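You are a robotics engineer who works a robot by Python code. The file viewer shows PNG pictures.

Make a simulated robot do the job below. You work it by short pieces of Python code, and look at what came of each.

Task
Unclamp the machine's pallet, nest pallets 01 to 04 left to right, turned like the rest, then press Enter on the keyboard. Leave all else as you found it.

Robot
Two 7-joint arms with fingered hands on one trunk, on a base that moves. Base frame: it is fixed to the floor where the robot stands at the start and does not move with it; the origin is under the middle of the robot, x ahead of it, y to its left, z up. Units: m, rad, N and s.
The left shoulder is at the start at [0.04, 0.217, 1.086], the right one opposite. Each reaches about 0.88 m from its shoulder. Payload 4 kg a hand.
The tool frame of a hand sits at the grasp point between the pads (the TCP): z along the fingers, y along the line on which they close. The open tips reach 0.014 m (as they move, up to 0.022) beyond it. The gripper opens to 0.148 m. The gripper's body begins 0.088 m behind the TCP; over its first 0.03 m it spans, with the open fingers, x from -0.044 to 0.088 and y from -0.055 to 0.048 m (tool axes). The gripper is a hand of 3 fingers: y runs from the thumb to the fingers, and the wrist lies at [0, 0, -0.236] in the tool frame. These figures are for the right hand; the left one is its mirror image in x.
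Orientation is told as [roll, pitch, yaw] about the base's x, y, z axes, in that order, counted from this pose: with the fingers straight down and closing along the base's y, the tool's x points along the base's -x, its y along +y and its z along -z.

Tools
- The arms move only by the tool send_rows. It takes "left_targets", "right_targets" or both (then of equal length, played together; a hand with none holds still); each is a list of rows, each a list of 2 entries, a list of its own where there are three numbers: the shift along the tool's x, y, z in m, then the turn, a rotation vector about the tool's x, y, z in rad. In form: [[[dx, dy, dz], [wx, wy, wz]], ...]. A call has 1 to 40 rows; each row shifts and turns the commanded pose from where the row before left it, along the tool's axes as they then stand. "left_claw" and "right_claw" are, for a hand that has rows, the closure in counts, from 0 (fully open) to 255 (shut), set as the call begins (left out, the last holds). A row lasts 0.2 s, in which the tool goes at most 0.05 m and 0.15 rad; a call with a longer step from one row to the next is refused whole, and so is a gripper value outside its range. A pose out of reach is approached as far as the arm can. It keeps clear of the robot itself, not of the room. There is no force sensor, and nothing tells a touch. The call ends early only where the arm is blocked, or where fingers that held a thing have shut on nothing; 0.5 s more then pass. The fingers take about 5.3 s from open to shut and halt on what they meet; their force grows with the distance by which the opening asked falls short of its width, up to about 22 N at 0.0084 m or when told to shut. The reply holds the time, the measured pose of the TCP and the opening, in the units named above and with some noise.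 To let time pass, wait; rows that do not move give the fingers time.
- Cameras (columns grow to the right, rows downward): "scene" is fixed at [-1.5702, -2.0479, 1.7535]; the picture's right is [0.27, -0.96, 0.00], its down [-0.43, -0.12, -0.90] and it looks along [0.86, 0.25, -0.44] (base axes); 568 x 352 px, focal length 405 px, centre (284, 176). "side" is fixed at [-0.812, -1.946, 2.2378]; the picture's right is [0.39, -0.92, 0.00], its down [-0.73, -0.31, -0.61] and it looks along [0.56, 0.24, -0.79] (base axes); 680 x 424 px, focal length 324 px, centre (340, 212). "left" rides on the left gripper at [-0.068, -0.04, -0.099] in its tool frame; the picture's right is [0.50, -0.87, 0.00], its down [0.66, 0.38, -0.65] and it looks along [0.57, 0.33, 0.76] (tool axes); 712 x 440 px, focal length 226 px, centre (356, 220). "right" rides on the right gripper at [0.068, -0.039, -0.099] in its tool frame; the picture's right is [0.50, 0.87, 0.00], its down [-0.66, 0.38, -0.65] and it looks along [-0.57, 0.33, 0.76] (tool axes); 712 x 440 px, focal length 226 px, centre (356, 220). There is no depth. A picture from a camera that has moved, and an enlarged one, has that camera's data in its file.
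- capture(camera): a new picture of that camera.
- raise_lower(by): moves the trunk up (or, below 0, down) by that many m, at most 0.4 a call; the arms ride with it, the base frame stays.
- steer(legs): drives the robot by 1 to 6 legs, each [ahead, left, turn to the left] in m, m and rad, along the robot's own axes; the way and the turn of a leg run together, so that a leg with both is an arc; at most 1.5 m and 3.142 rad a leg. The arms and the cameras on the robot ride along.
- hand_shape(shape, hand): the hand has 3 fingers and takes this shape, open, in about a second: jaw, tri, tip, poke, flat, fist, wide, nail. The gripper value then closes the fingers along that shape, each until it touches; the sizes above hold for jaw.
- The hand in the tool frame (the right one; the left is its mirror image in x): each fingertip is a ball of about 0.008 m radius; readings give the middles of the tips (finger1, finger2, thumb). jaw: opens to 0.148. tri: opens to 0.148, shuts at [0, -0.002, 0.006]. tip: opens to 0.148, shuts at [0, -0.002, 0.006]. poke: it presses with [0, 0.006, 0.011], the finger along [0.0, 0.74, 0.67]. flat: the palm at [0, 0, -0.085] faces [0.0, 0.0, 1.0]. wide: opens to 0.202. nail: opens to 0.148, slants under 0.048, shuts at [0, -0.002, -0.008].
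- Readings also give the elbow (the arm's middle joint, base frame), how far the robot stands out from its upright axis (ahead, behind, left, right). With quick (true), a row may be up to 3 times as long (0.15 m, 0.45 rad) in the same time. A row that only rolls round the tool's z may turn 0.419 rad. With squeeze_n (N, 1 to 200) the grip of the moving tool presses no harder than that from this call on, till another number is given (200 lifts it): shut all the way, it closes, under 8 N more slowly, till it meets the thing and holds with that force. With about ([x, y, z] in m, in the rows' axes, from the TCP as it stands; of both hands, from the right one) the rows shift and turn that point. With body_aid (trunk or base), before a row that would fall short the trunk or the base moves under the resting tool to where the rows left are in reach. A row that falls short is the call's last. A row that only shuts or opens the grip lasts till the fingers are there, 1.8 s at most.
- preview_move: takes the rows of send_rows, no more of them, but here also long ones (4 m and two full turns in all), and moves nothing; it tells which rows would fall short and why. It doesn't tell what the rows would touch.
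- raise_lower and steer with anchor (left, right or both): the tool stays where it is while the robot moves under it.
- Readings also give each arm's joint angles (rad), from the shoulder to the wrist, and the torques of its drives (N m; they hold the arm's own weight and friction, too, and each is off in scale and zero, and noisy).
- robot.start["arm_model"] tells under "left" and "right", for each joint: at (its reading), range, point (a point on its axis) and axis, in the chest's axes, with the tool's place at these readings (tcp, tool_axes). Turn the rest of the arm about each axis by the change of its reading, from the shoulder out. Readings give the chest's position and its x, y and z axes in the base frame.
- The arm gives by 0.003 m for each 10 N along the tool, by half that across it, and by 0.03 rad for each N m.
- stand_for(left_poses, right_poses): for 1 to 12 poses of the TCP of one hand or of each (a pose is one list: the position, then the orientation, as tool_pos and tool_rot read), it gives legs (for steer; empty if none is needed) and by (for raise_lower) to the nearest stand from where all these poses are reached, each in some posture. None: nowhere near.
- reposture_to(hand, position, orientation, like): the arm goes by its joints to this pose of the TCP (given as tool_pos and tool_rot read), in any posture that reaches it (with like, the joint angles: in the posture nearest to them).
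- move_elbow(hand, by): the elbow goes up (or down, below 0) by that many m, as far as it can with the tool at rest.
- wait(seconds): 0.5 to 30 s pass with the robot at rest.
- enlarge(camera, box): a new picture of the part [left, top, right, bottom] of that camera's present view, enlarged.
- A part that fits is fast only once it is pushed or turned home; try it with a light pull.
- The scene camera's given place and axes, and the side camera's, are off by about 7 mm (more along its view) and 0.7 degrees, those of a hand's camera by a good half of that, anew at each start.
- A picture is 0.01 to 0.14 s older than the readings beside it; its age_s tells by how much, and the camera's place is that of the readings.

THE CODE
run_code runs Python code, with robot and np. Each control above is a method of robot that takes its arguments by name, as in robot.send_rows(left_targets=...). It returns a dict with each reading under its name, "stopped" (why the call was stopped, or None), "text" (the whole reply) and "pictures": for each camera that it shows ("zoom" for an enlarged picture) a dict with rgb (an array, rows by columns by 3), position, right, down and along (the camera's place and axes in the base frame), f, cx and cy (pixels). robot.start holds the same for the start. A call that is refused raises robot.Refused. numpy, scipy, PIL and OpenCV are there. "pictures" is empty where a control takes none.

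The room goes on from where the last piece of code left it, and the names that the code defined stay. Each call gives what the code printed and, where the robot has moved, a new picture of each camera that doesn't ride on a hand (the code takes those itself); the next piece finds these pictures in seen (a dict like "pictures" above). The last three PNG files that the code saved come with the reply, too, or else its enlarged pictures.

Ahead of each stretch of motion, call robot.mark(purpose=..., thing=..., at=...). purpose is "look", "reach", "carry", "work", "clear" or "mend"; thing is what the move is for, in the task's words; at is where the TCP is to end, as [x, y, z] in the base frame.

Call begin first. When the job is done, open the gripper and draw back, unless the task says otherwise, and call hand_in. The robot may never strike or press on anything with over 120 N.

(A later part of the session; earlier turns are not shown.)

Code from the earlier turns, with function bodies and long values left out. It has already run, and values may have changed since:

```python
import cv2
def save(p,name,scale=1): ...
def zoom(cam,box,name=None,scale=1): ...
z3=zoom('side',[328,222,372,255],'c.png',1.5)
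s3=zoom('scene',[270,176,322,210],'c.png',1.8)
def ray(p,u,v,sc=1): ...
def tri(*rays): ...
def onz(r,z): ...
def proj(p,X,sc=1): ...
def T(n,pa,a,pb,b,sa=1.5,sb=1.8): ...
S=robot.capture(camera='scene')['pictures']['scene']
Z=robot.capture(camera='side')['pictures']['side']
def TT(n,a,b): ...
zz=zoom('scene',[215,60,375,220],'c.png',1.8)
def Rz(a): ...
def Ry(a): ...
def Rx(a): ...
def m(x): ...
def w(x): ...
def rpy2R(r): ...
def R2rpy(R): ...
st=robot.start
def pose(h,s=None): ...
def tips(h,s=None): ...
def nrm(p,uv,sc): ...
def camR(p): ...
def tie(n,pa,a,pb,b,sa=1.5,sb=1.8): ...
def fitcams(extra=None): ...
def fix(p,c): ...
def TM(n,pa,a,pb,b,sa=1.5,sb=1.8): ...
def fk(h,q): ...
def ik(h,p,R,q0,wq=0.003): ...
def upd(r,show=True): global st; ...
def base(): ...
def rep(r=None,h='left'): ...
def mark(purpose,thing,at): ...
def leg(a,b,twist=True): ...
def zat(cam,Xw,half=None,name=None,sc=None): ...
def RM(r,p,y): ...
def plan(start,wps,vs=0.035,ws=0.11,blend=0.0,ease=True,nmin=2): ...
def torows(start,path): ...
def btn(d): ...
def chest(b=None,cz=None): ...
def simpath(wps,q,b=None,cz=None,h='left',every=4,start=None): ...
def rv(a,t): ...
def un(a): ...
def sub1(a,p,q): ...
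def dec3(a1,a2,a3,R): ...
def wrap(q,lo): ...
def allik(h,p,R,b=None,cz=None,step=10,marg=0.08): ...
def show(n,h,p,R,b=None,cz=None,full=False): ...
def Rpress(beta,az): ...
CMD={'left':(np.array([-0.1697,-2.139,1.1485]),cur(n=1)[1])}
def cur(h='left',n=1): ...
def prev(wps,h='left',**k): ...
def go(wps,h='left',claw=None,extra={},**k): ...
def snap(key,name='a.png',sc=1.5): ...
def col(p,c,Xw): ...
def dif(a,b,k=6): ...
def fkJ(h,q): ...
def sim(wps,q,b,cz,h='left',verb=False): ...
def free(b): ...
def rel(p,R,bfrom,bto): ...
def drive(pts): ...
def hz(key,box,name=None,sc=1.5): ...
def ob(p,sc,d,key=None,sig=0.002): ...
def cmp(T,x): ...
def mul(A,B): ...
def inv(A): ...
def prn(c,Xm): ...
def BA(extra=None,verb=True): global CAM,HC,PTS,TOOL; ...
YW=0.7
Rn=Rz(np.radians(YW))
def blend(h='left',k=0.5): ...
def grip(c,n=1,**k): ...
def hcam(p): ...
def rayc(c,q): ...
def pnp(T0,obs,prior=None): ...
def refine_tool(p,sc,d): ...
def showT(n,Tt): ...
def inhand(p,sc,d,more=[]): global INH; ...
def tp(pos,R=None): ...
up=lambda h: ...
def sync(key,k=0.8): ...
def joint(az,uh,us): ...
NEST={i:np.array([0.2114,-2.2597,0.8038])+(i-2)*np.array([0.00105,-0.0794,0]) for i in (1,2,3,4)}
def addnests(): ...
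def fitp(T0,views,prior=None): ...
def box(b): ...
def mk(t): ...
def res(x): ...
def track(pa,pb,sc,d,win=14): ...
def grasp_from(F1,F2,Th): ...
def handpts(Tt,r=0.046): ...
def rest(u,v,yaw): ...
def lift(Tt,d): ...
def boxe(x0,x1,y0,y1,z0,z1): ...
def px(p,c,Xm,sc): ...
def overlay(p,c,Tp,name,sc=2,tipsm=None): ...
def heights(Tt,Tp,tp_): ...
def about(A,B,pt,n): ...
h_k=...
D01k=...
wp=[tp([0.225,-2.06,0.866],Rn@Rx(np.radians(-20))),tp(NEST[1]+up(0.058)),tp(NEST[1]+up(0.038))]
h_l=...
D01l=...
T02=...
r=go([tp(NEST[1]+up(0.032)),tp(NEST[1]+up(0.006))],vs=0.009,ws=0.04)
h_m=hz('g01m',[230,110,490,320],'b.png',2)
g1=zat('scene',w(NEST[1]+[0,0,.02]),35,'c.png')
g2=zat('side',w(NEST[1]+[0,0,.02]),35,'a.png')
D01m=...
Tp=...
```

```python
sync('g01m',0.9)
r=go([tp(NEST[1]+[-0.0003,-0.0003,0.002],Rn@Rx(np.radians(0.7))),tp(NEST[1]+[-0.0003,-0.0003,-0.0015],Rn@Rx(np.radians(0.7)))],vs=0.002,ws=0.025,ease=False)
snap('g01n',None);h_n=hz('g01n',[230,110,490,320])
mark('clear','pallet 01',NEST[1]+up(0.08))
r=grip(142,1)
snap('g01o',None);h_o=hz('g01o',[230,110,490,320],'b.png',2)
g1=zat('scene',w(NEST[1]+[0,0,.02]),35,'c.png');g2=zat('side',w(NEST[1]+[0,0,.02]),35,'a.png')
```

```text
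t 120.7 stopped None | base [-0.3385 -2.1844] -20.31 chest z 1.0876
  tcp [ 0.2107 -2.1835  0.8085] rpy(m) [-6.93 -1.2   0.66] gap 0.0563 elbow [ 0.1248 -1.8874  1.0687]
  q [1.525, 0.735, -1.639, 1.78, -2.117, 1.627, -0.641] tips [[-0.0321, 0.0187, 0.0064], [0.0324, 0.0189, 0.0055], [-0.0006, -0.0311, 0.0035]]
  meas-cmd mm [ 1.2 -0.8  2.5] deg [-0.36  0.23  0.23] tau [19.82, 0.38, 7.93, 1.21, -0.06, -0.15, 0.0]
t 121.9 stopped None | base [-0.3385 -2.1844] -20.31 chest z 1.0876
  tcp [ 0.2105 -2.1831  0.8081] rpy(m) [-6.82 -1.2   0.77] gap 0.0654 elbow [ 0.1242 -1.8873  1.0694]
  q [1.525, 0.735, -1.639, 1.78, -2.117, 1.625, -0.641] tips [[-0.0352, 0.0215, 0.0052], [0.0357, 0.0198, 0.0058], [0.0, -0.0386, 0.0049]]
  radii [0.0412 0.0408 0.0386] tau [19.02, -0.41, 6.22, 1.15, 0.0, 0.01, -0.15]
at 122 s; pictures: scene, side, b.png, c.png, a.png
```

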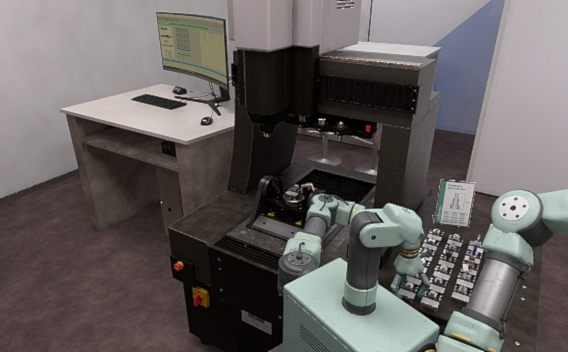

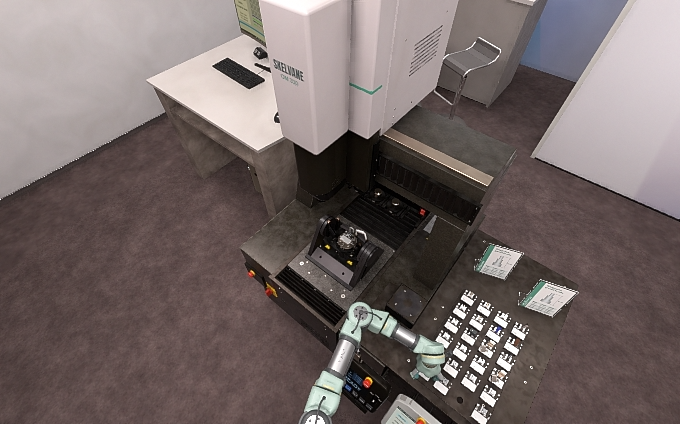

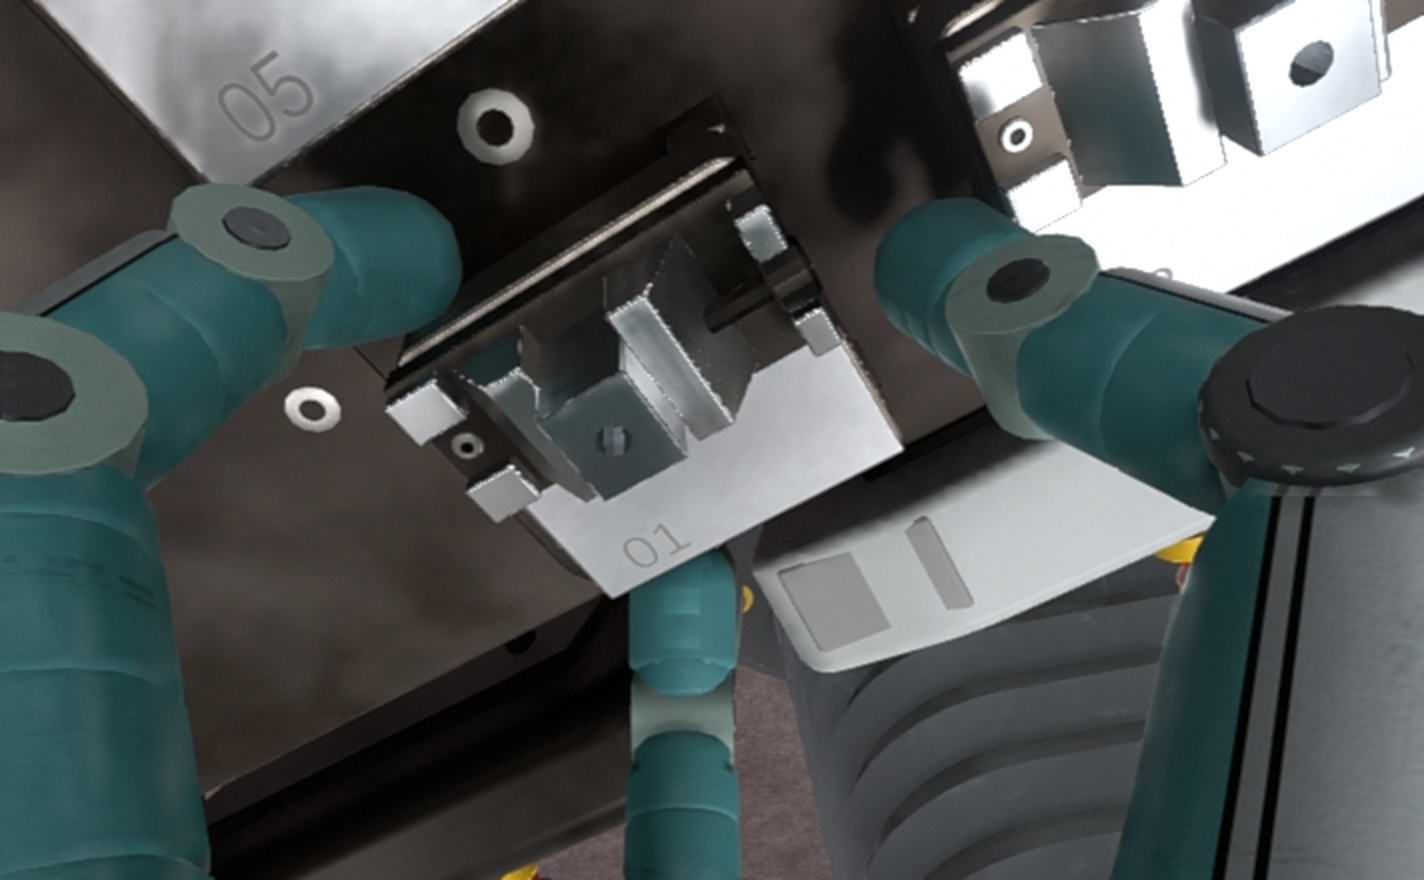

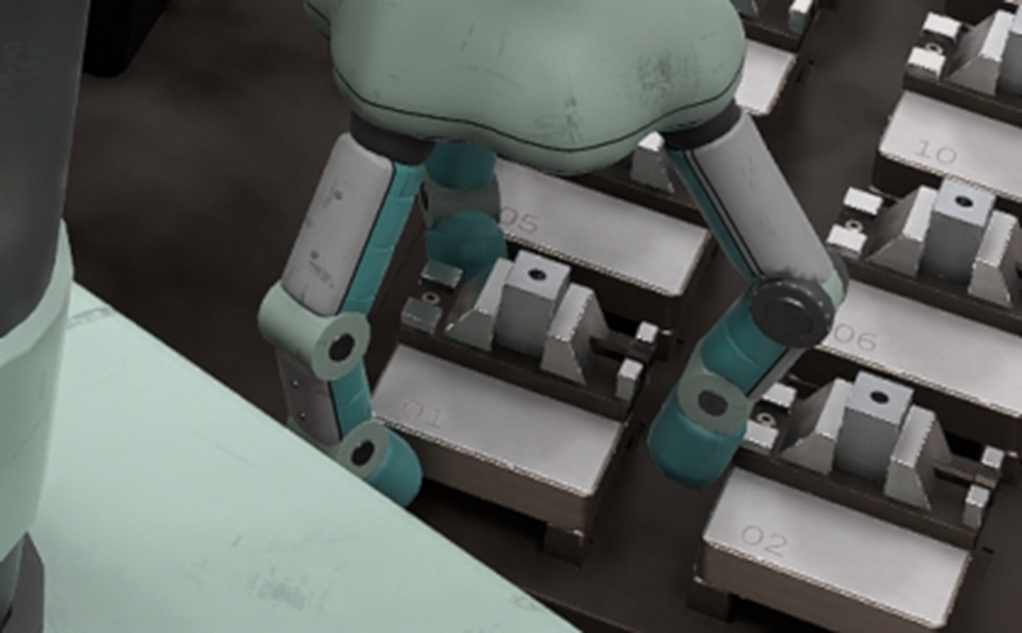

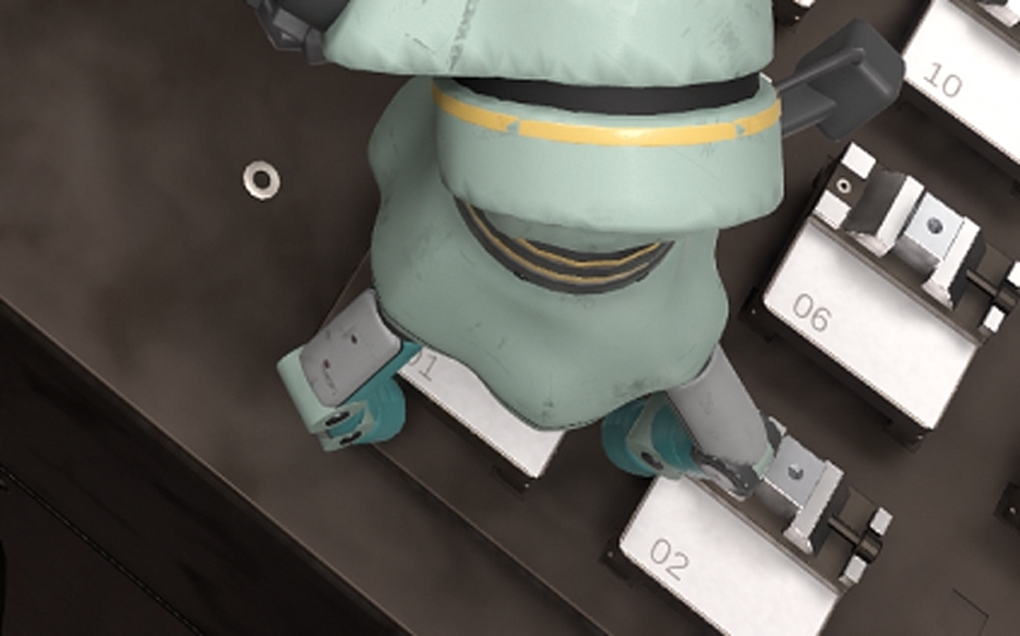

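```python
p,R=CMD['left']
r=go([(p+[0,0.0045,0.004],R),(p+[0,0.006,0.03],R),(p+[-0.02,0.02,0.14],Ry(np.radians(-7))@RM(0,0,YW))],claw=134,vs=0.016,blend=0.3)
g1=zat('scene',w([0.46,-1.58,1.2]),48,'a.png',2.2);g2=zat('side',w([0.46,-1.58,1.2]),50,'b.png',1.8)
g3=zat('side',w(handpts(cur())['wrist']),50)
c_,Rc_=chest();_,_,pts_,J_=fkJ('left',np.array(st['left_joint angles']));Wc=handpts(cur())['wrist'];a6=Rc_@J_[3:,5]/0.3;a5=Rc_@J_[3:,4]/0.3;print(a5,a6)
def circ(c,a,r,n=24):
    x=un(np.cross(a,[0.3,0.5,0.8]));y=np.cross(a,x);t=np.linspace(0,2*np.pi,n,endpoint=False);return c+r*(np.outer(np.cos(t),x)+np.outer(np.sin(t),y))
def drawp(p,c,lines,name,sc):
    im=np.ascontiguousarray(cv2.resize(p['rgb'],None,fx=sc,fy=sc,interpolation=cv2.INTER_CUBIC))
    for l in lines: cv2.polylines(im,[px(p,c,l,sc).round().astype(np.int32)],True,(255,0,0),1,cv2.LINE_AA)
    save(im,name)
drawp(g3,CAM['side'],[circ(Wc+a6*t,a6,0.042) for t in (-0.03,0,0.03)]+[circ(Wc+a5*t,a5,rr) for t,rr in ((0.075,0.04),(0.15,0.03))],'c.png',1.5)
```

```text
t 124.7 stopped None | base [-0.3385 -2.1844] -20.31 chest z 1.0876
  tcp [ 0.1913 -2.164   0.9473] rpy(m) [-0.29 -6.76  0.83] gap 0.0711 elbow [ 0.117  -1.8872  1.17  ]
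  q [1.868, 0.728, -1.665, 1.901, -2.079, 1.936, -0.665] tips [[-0.0373, 0.0204, 0.0063], [0.0375, 0.0213, 0.0065], [-0.0001, -0.0425, 0.0051]]
  meas-cmd mm [ 1.8 -1.3  1.3] deg [-0.2   0.24  0.1 ] tau [19.04, -2.21, 6.09, -0.75, 0.03, 0.0, -0.12]
[-0.0505  0.9983 -0.0282] [0.6061 0.548  0.5764]
at 125 s; pictures: scene, side, a.png, b.png, c.png
```

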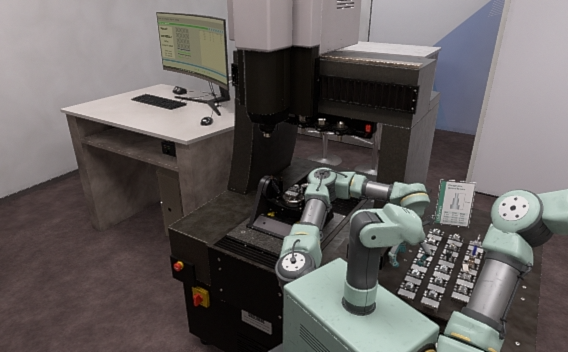

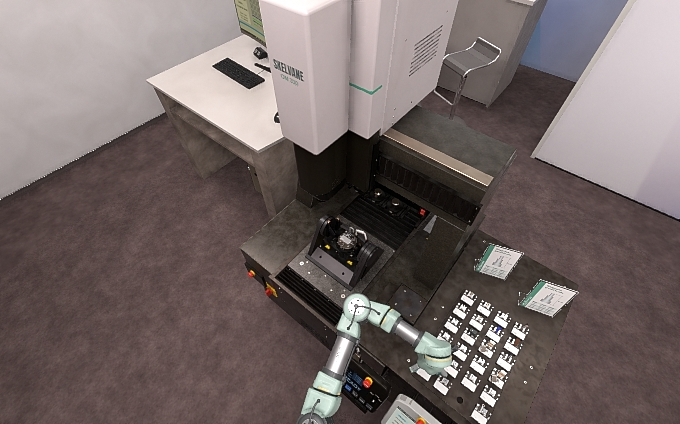

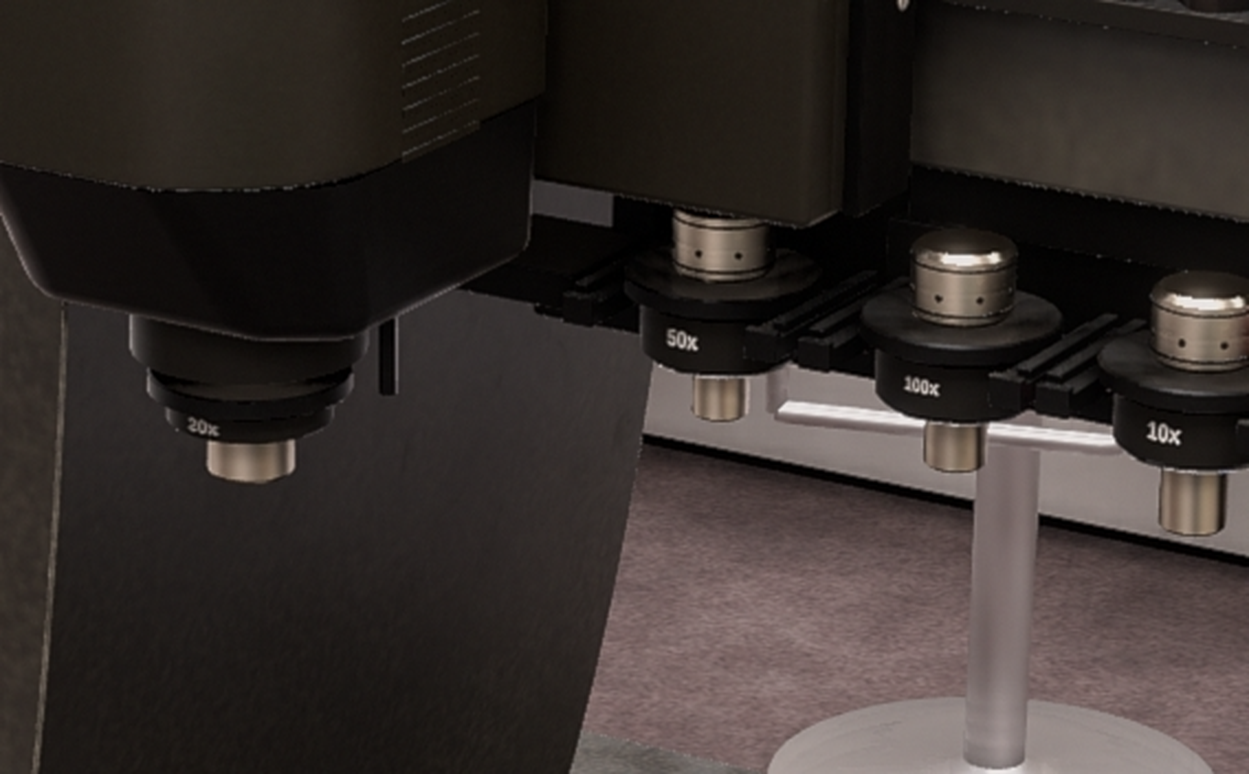

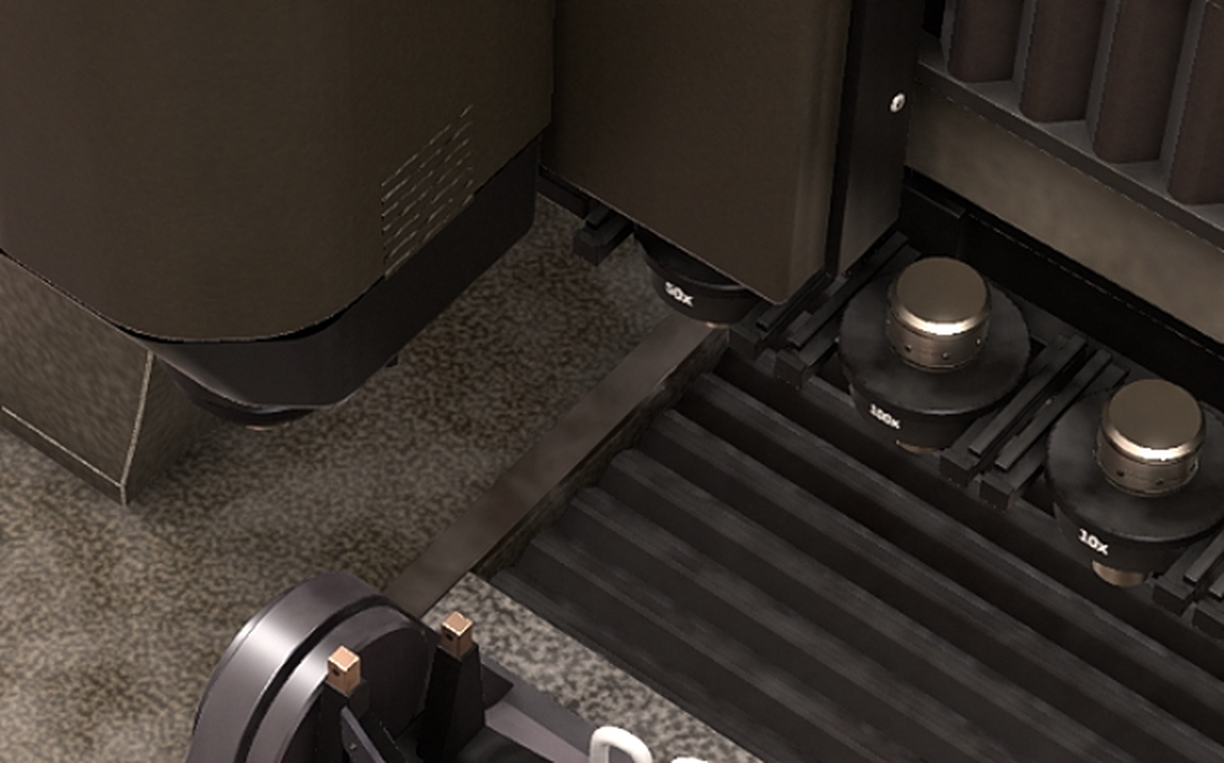

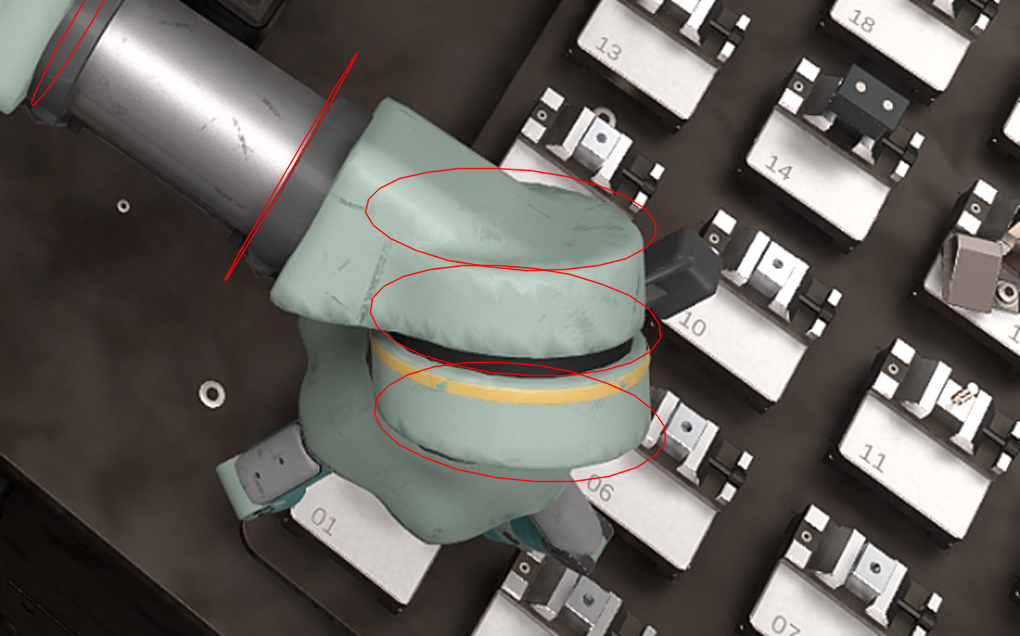

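```python
for n,a,b in [('50x',(680,295),(682,340)),('100x',(885,416),(921,386)),('10x',(1094,542),(1164,433)),('fork',(786,377),(814,357)),('fork2',(590,250),(578,309)),('nose back',(533,226),(528,245)),('nose FR',(335,404),(345,337)),('pin',(391,365),(389,393)),('lens front',(258,428),(250,480)),('carr',(780,303),(805,226))]: TM(n,g2,a,g1,b,1.8,2.2)
dl=(np.array([0.39,-1.487,1.2])-CAM['scene'][0])@CAM['scene'][1][:,2];print('px per m',g1['f']*2.2/dl)
for n,a,b in [('postRF',(708,399),(757,184)),('postRB',(846,335),(875,235)),('air',(780,190),(785,137)),('air2',(632,156),(622,182)),('air2 base',(627,237),(619,305)),('loop top',(530,105),(510,178)),('hookR',(560,545),(600,497)),('hookL',(185,335),(165,405))]: TM(n,z3,a,s3,b)
for n,a,b in [('postLB',(457,624),(228,26))]: TM(n,g2,a,s3,b,1.8,1.8)
TM('postLF',g2,(344,657),zz,(421,456),1.8,1.8)
TM('trunnion R top',Z,(735,487),S,(805,476),2,2.5)
T03=fitp((np.array([0.453,-1.576,0.907]),Rn),[(z3,'side',1.5,{'top':(491,218),'scr':(418,209),'FL':(312,319),'FR':(475,427),'lb':(438,184),'lf':(398,224),'rb':(588,278),'rf':(551,316)}),(s3,'scene',1.8,{'top':(488,192),'FL':(312,318),'FR':(494,374),'lb':(424,213),'lf':(389,239),'rb':(595,248),'rf':(563,272)})],[.01,.01,.01,.01,.01,.1]);showT('03',T03)
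```

```text
50x [ 0.506  -1.5755  1.2015] [0.0002, 0.0002]
100x [ 0.508  -1.6626  1.2013] [0.0, 0.0]
10x [ 0.5087 -1.7479  1.2015] [0.0, 0.0]
fork [ 0.495  -1.6301  1.2088] [0.0003, 0.0003]
fork2 [ 0.4971 -1.5415  1.2084] [0.0007, 0.0007]
nose back [ 0.4744 -1.535   1.2353] [0.0002, 0.0002]
nose FR [ 0.3735 -1.5319  1.2315] [0.0007, 0.0007]
pin [ 0.4201 -1.5167  1.1971] [0.0, 0.0]
lens front [ 0.3841 -1.4865  1.1726] [0.0004, 0.0004]
carr [ 0.4868 -1.63    1.2543] [0.0002, 0.0002]
px per m 3134.3428921230748
postRF [ 0.438  -1.6635  0.9679] [0.0005, 0.0005]
postRB [ 0.494  -1.6656  0.9311] [0.0004, 0.0004]
air [ 0.5131 -1.6302  0.9396] [0.0005, 0.0005]
air2 [ 0.5104 -1.5868  0.9167] [0.0006, 0.0006]
air2 base [ 0.5077 -1.5886  0.8844] [0.0003, 0.0003]
loop top [ 0.5106 -1.5543  0.909 ] [0.0011, 0.0011]
hookR [ 0.4257 -1.6314  0.8818] [0.0001, 0.0001]
hookL [ 0.4145 -1.5169  0.8779] [0.0004, 0.0004]
postLB [ 0.4951 -1.4827  0.9382] [0.0, 0.0]
postLF [ 0.4354 -1.4749  0.9715] [0.0004, 0.0004]
trunnion R top [ 0.4755 -1.6936  0.9399] [0.0124, 0.0124]
  pnp rms 0.34 max 0.98 sd mm [0.6 0.4 0.7] deg [0.5 0.5 0.6]
03 [ 0.4517 -1.5764  0.907 ] [-0.05 -0.16  0.89]
at 125 s; pictures: none, as the robot has not moved
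```

```python
def dbox(p,lo,hi): return np.linalg.norm(np.maximum(np.maximum(np.array(lo)-p,p-np.array(hi)),0))
def dcyl(p,c,r,z0): return np.hypot(max(np.hypot(p[0]-c[0],p[1]-c[1])-r,0),max(z0-p[2],0))
def dobs(p):
    c=(0.392,-1.482)
    return min(dcyl(p,c,.0145,1.171),dcyl(p,c,.027,1.186),dcyl(p,c,.033,1.198),dcyl(p,c,.038,1.208),dcyl(p,(.42,-1.517),.003,1.196),dbox(p,(.345,-1.537,1.23),(.48,-1.43,2)),dbox(p,(.315,-1.55,1.275),(.48,-1.41,2)),dbox(p,(.493,-1.9,1.188),(.6,-1.45,1.3)),dbox(p,(.514,-1.9,1.16),(.6,-1.45,1.3)),dbox(p,(.478,-1.635,1.252),(.6,-1.33,2)),dbox(p,(.53,-2.04,1.22),(.9,-1.1,1.5)),dbox(p,(.58,-2.04,.7),(1,-1.9,1.3)))
def armclear(q,b,cz):
    c,Rc=chest(b,cz);_,_,pts,J=fkJ('left',q);W=c+Rc@pts[5];E=c+Rc@pts[3];a5=Rc@J[3:,4]/0.3
    return min([dobs(W)-.049,dobs(E)-.07]+[dobs(W+a5*t)-rr for t,rr in ((.03,.045),(.055,.044),(.09,.04),(.12,.04),(.16,.05),(.2,.055))])
G3=grasp_from((34.5,20,0.5),(-34.5,19.5,-8),(-0.5,-34.5,-6.5))
Tg=mul(T03,G3);print(Tg[0],np.degrees(R2rpy(Tg[1])));print(handpts(Tg,0.045))
Tn=mul((NEST[3],Rn),G3)
q0=np.array(st['left_joint angles'])
seq=[lift(Tg,[-0.20,-0.03,0.045]),lift(Tg,[-0.12,0,0.04]),lift(Tg,[-0.06,0,0.04]),lift(Tg,[-0.03,0,0.04]),lift(Tg,up(.04)),Tg,lift(Tg,up(.04)),lift(Tg,[-0.03,0,0.04]),lift(Tg,[-0.06,0,0.04]),lift(Tg,[-0.12,0,0.04]),lift(Tg,[-0.2,-0.03,0.04])]
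for b in ((-0.33,-1.925,-60),(-0.33,-1.85,-45),(-0.33,-1.92,-50),(-0.33,-1.85,-30),(-0.33,-1.8,-30),(-0.33,-1.98,-65)):
  for cz in (1.087,):
    bb=np.r_[b[:2],np.radians(b[2])];q=q0;cl=[];er=0;mg=9
    for s in seq:
        q,i=sim([s],q,bb,cz);cl.append(round(float(armclear(q,bb,cz)),3));er=max(er,i['err']);mg=min(mg,i['mg'])
        if s is Tg: qg=q.copy()
    q2,i=sim([lift(Tn,up(.11)),Tn],q,bb,cz)
    print(b,cz,'err',er,'mg',mg,cl,qg.round(2),'| n3',{k:float(v) for k,v in i.items()},q2.round(2))
```

```text
radii [0.0409, 0.0394, 0.0342]
[ 0.4504 -1.577   0.9081] [ 2.7899 -7.1513  0.6976]
{'f1': array([ 0.489, -1.554,  0.908]), 'f1d': array([ 0.498, -1.548,  0.928]), 'f1m': array([ 0.498, -1.547,  0.963]), 'f2': array([ 0.412, -1.555,  0.898]), 'f2d': array([ 0.399, -1.549,  0.915]), 'f2m': array([ 0.39 , -1.549,  0.949]), 'th': array([ 0.452, -1.622,  0.9  ]), 'thd': array([ 0.45 , -1.629,  0.918]), 'thm': array([ 0.446, -1.642,  0.952]), 'cam': array([ 0.51 , -1.623,  1.022]), 'wrist': array([ 0.421, -1.589,  1.142])}
(-0.33, -1.925, -60) 1.087 err 0.0001 mg 0.08 [0.097, 0.034, 0.022, 0.022, 0.021, 0.036, 0.021, 0.022, 0.022, 0.034, 0.1] [ 1.58  1.88 -1.33  0.91 -2.45  2.01 -2.17] | n3 {'err': 0.0, 'mg': 0.23, 'sing': 1.9, 'ez': 1.06, 'trav': 2.6} [ 1.49  0.47 -1.57  1.05 -2.35  1.9  -0.54]
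(-0.33, -1.85, -45) 1.087 err 0.0001 mg 0.21 [0.097, 0.034, 0.022, 0.022, 0.021, 0.036, 0.021, 0.022, 0.022, 0.034, 0.1] [ 1.65  1.46 -1.46  1.05 -2.42  2.02 -1.87] | n3 {'err': 0.2189, 'mg': 0.0, 'sing': 0.83, 'ez': 1.03, 'trav': 8.2} [ 2.08  0.12 -2.05  1.52 -1.04  0.83  0.03]
(-0.33, -1.92, -50) 1.087 err 0.0001 mg 0.16 [0.097, 0.034, 0.022, 0.022, 0.021, 0.036, 0.021, 0.022, 0.022, 0.034, 0.1] [ 1.36  1.64 -1.16  0.92 -2.4   1.98 -2.07] | n3 {'err': 0.0, 'mg': 0.33, 'sing': 1.94, 'ez': 1.05, 'trav': 2.8} [ 1.45  0.11 -1.41  0.64 -2.52  1.94 -0.8 ]
(-0.33, -1.85, -30) 1.087 err 0 mg 0.49 [0.097, 0.034, 0.019, 0.017, 0.021, 0.036, 0.021, 0.017, 0.019, 0.034, 0.1] [ 1.82  1.   -1.89  0.79 -2.05  1.79 -1.82] | n3 {'err': 1.2857, 'mg': 0.0, 'sing': 1.28, 'ez': 0.79, 'trav': 17.4} [-1.15 -0.4  -2.57  0.03 -2.86  2.86 -3.  ]
(-0.33, -1.8, -30) 1.087 err 0 mg 0.51 [0.097, 0.034, 0.017, 0.014, 0.015, 0.031, 0.015, 0.014, 0.016, 0.034, 0.1] [ 1.81  0.95 -1.88  0.85 -2.05  1.79 -1.7 ] | n3 {'err': 1.3208, 'mg': 0.0, 'sing': 1.43, 'ez': 0.76, 'trav': 29.7} [-1.15 -0.4  -2.57  0.03 -2.86  2.86 -3.  ]
(-0.33, -1.98, -65) 1.087 err 0.0059 mg 0.0 [0.097, 0.034, 0.022, 0.022, 0.021, 0.036, 0.021, 0.022, 0.022, 0.034, 0.1] [ 1.54  1.92 -1.21  0.55 -2.51  1.97 -2.47] | n3 {'err': 0.0, 'mg': 0.04, 'sing': 1.91, 'ez': 1.06, 'trav': 2.6} [ 1.48  0.79 -1.58  1.46 -2.35  1.91 -0.37]
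at 125 s; pictures: none, as the robot has not moved
```

```python
Zf=fix(Z,'side')
im=np.ascontiguousarray(cv2.resize(Z['rgb'][90:270,30:230],None,fx=4.5,fy=4.5,interpolation=cv2.INTER_CUBIC))
for z in (0.1,0.6,0.75):
    q=(proj(Zf,circ(np.array([0,0.002,z]),np.array([0,0,1.]),0.25,48))-[30,90])*4.5;cv2.polylines(im,[q.round().astype(np.int32)],True,(255,0,0),1,cv2.LINE_AA)
save(im,'a.png')
g1=zat('scene',w(NEST[3]),50,'c.png');snap('x','b.png')
```

```text
at 125 s; pictures: a.png, c.png, b.png
```

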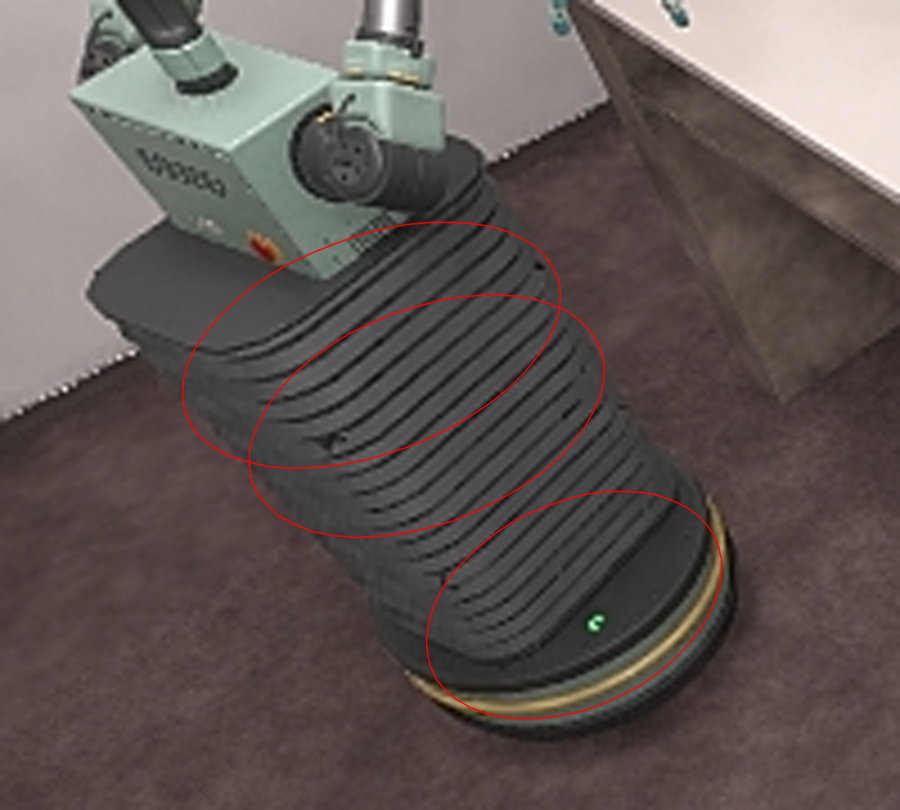

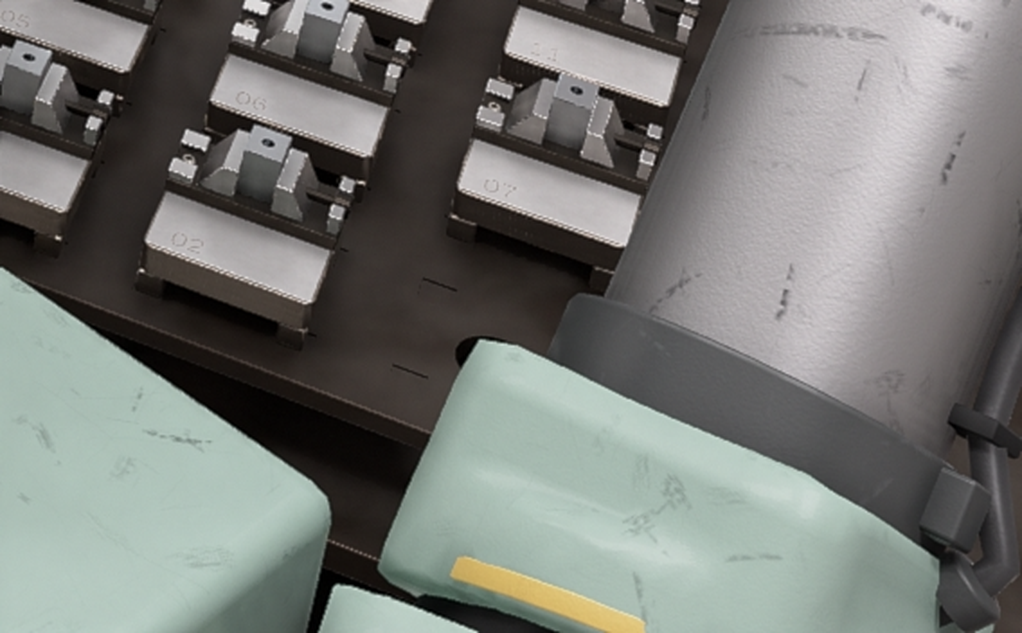

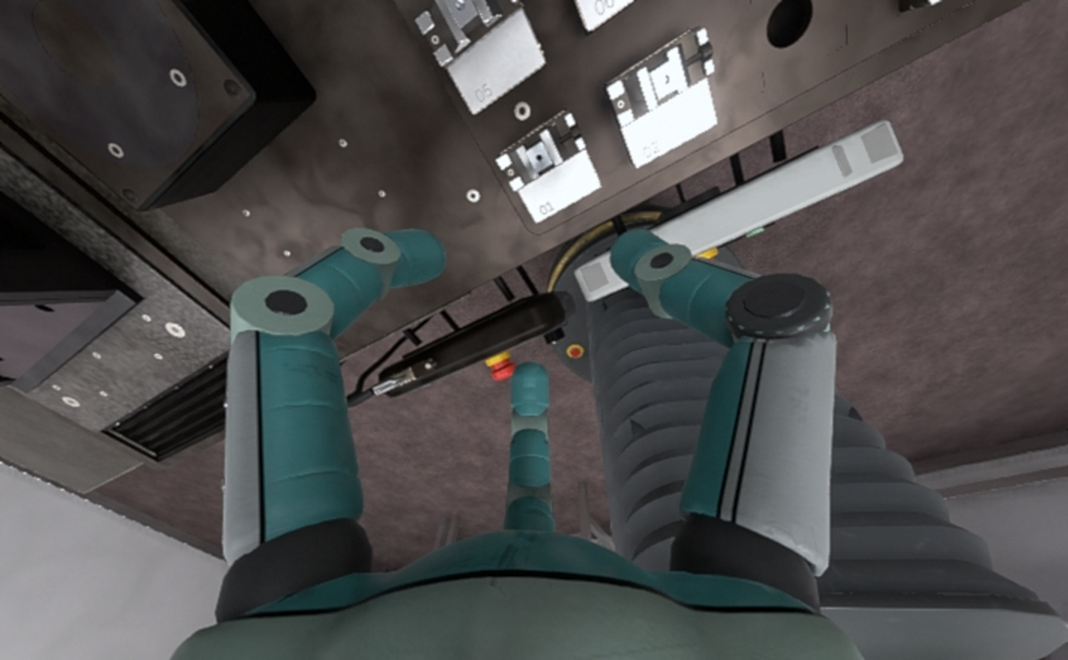

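```python
mark('reach','pallet 03 in the machine',Tg[0])
r=drive([(-0.328,-1.92,-54)])
wp=[lift(Tg,[-0.21,-0.08,0.048]),lift(Tg,[-0.17,0,0.044]),lift(Tg,[-0.10,0,0.04])]
r=prev(wp,vs=0.03,blend=1.2)
if 'every row' in r['text']:
    go(wp,vs=0.03,blend=1.2,claw=127)
    print('clear',armclear(np.array(st['left_joint angles']),base(),st['chest position'][2]))
    L=snap('h03',None);overlay(L,mul(L['tool'],HC),T03,'a.png',1.5)
    g1=zat('scene',w([0.40,-1.58,1.08]),100,'c.png');g2=zat('side',w([0.40,-1.58,1.08]),80,'b.png')
```

```text
t 127.5 stopped None | base [-0.3311 -1.9175] -53.89 chest z 1.0861
  tcp [ 0.1225 -2.1938  0.9492] rpy(m) [ -0.29  -6.82 -32.75] gap 0.0711 elbow [ 0.2123 -1.9208  1.1711]
  q [1.869, 0.728, -1.663, 1.901, -2.077, 1.937, -0.665] tips [[-0.0373, 0.0204, 0.0063], [0.0375, 0.0213, 0.0065], [-0.0001, -0.0425, 0.0051]]
26 every row is in reach
left fingertips at the last pose, as now bent (base frame): [[-0.066, -1.601, 0.947], [-0.136, -1.581, 0.938], [-0.118, -1.653, 0.94]]
t 133.1 stopped None | base [-0.3311 -1.9175] -53.89 chest z 1.0844
  tcp [ 0.3503 -1.5749  0.9478] rpy(m) [ 2.81 -7.1   0.6 ] gap 0.0748 elbow [ 0.0599 -1.5086  1.1151]
  q [1.459, 2.053, -1.218, 1.494, -2.381, 2.149, -1.925] tips [[-0.0398, 0.022, 0.0063], [0.0391, 0.023, 0.0055], [-0.0007, -0.0448, 0.0049]]
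  meas-cmd mm [-0.1  2.1 -0.3] deg [ 0.02  0.05 -0.09] tau [-1.37, 1.68, 5.85, 0.66, -0.17, -0.12, 0.02]
clear 0.023906012964683893
at 133 s; pictures: scene, side, a.png, c.png, b.png
```

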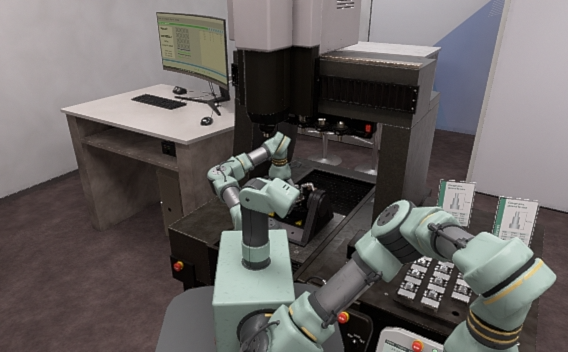

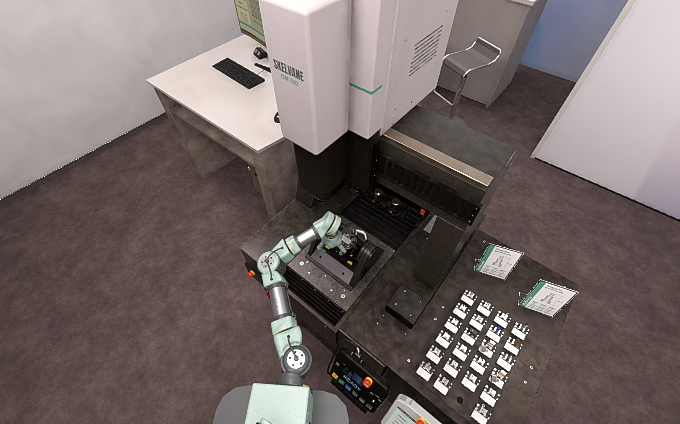

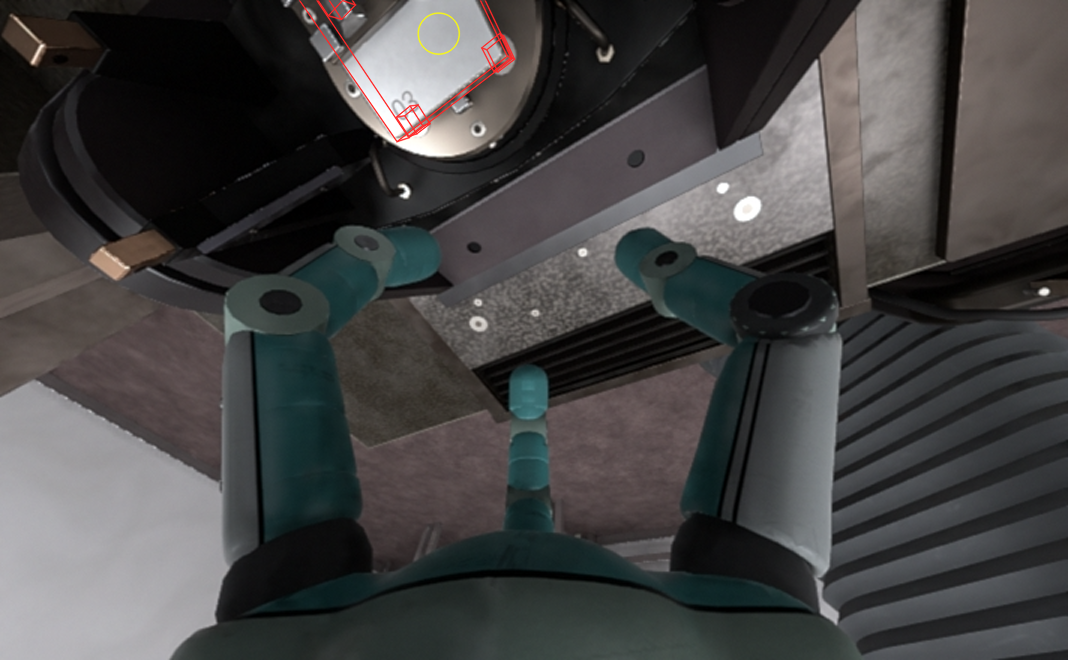

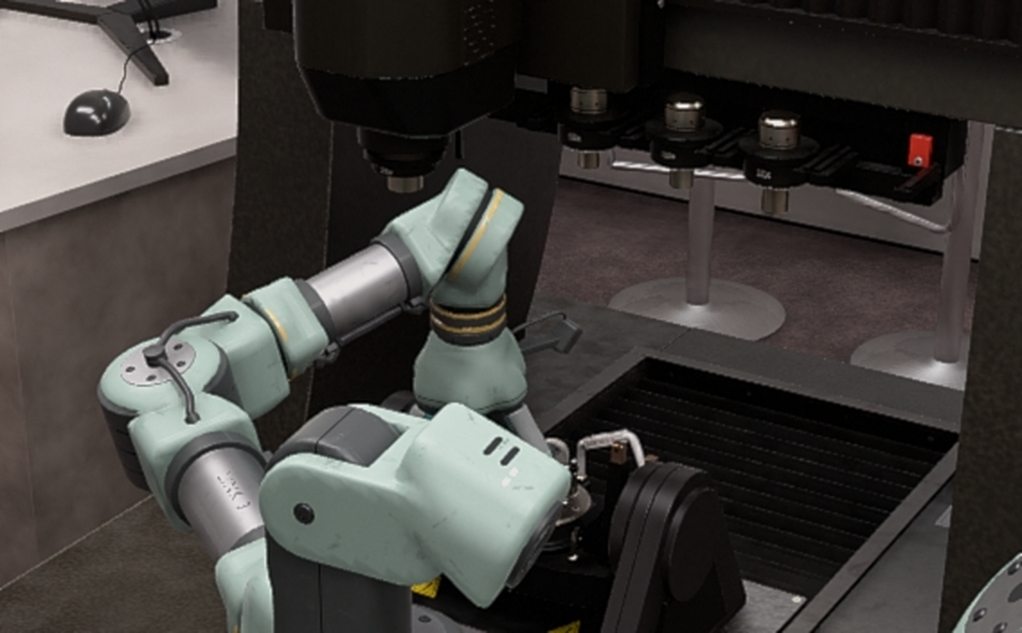

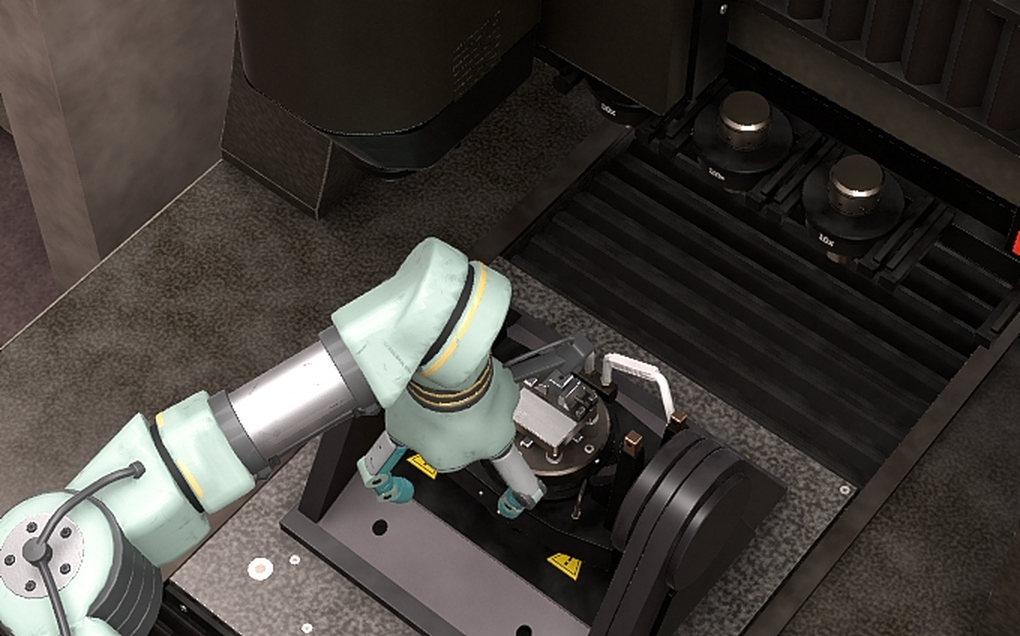

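```python
blend(k=0.6)
r=go([lift(Tg,[-0.03,0,0.033]),lift(Tg,[0,0,0.028]),lift(Tg,up(0.022))],vs=0.015,blend=0.5)
print('clear',armclear(np.array(st['left_joint angles']),base(),st['chest position'][2]))
snap('p03',None);h_a=hz('p03',[170,20,550,300],'b.png',2);overlay(h_a,hcam(h_a),T03,'a.png',1.5,tipsm=[m(t) for t in tips('left')])
g2=zat('side',w([0.43,-1.58,1.05]),57,'c.png')
```

```text
t 135.6 stopped None | base [-0.3311 -1.9175] -53.89 chest z 1.0844
  tcp [ 0.45   -1.5759  0.9299] rpy(m) [ 2.98 -7.28  0.54] gap 0.0748 elbow [ 0.1429 -1.5813  1.1076]
  q [1.306, 1.758, -1.086, 0.953, -2.417, 2.044, -2.114] tips [[-0.0398, 0.022, 0.0063], [0.0391, 0.023, 0.0055], [-0.0007, -0.0448, 0.0049]]
  meas-cmd mm [-0.4  1.1 -0.2] deg [ 0.19 -0.12 -0.13] tau [3.1, 5.49, 4.68, 1.33, 0.08, -0.1, 0.04]
clear 0.02381495437852764
at 136 s; pictures: scene, side, b.png, a.png, c.png
```

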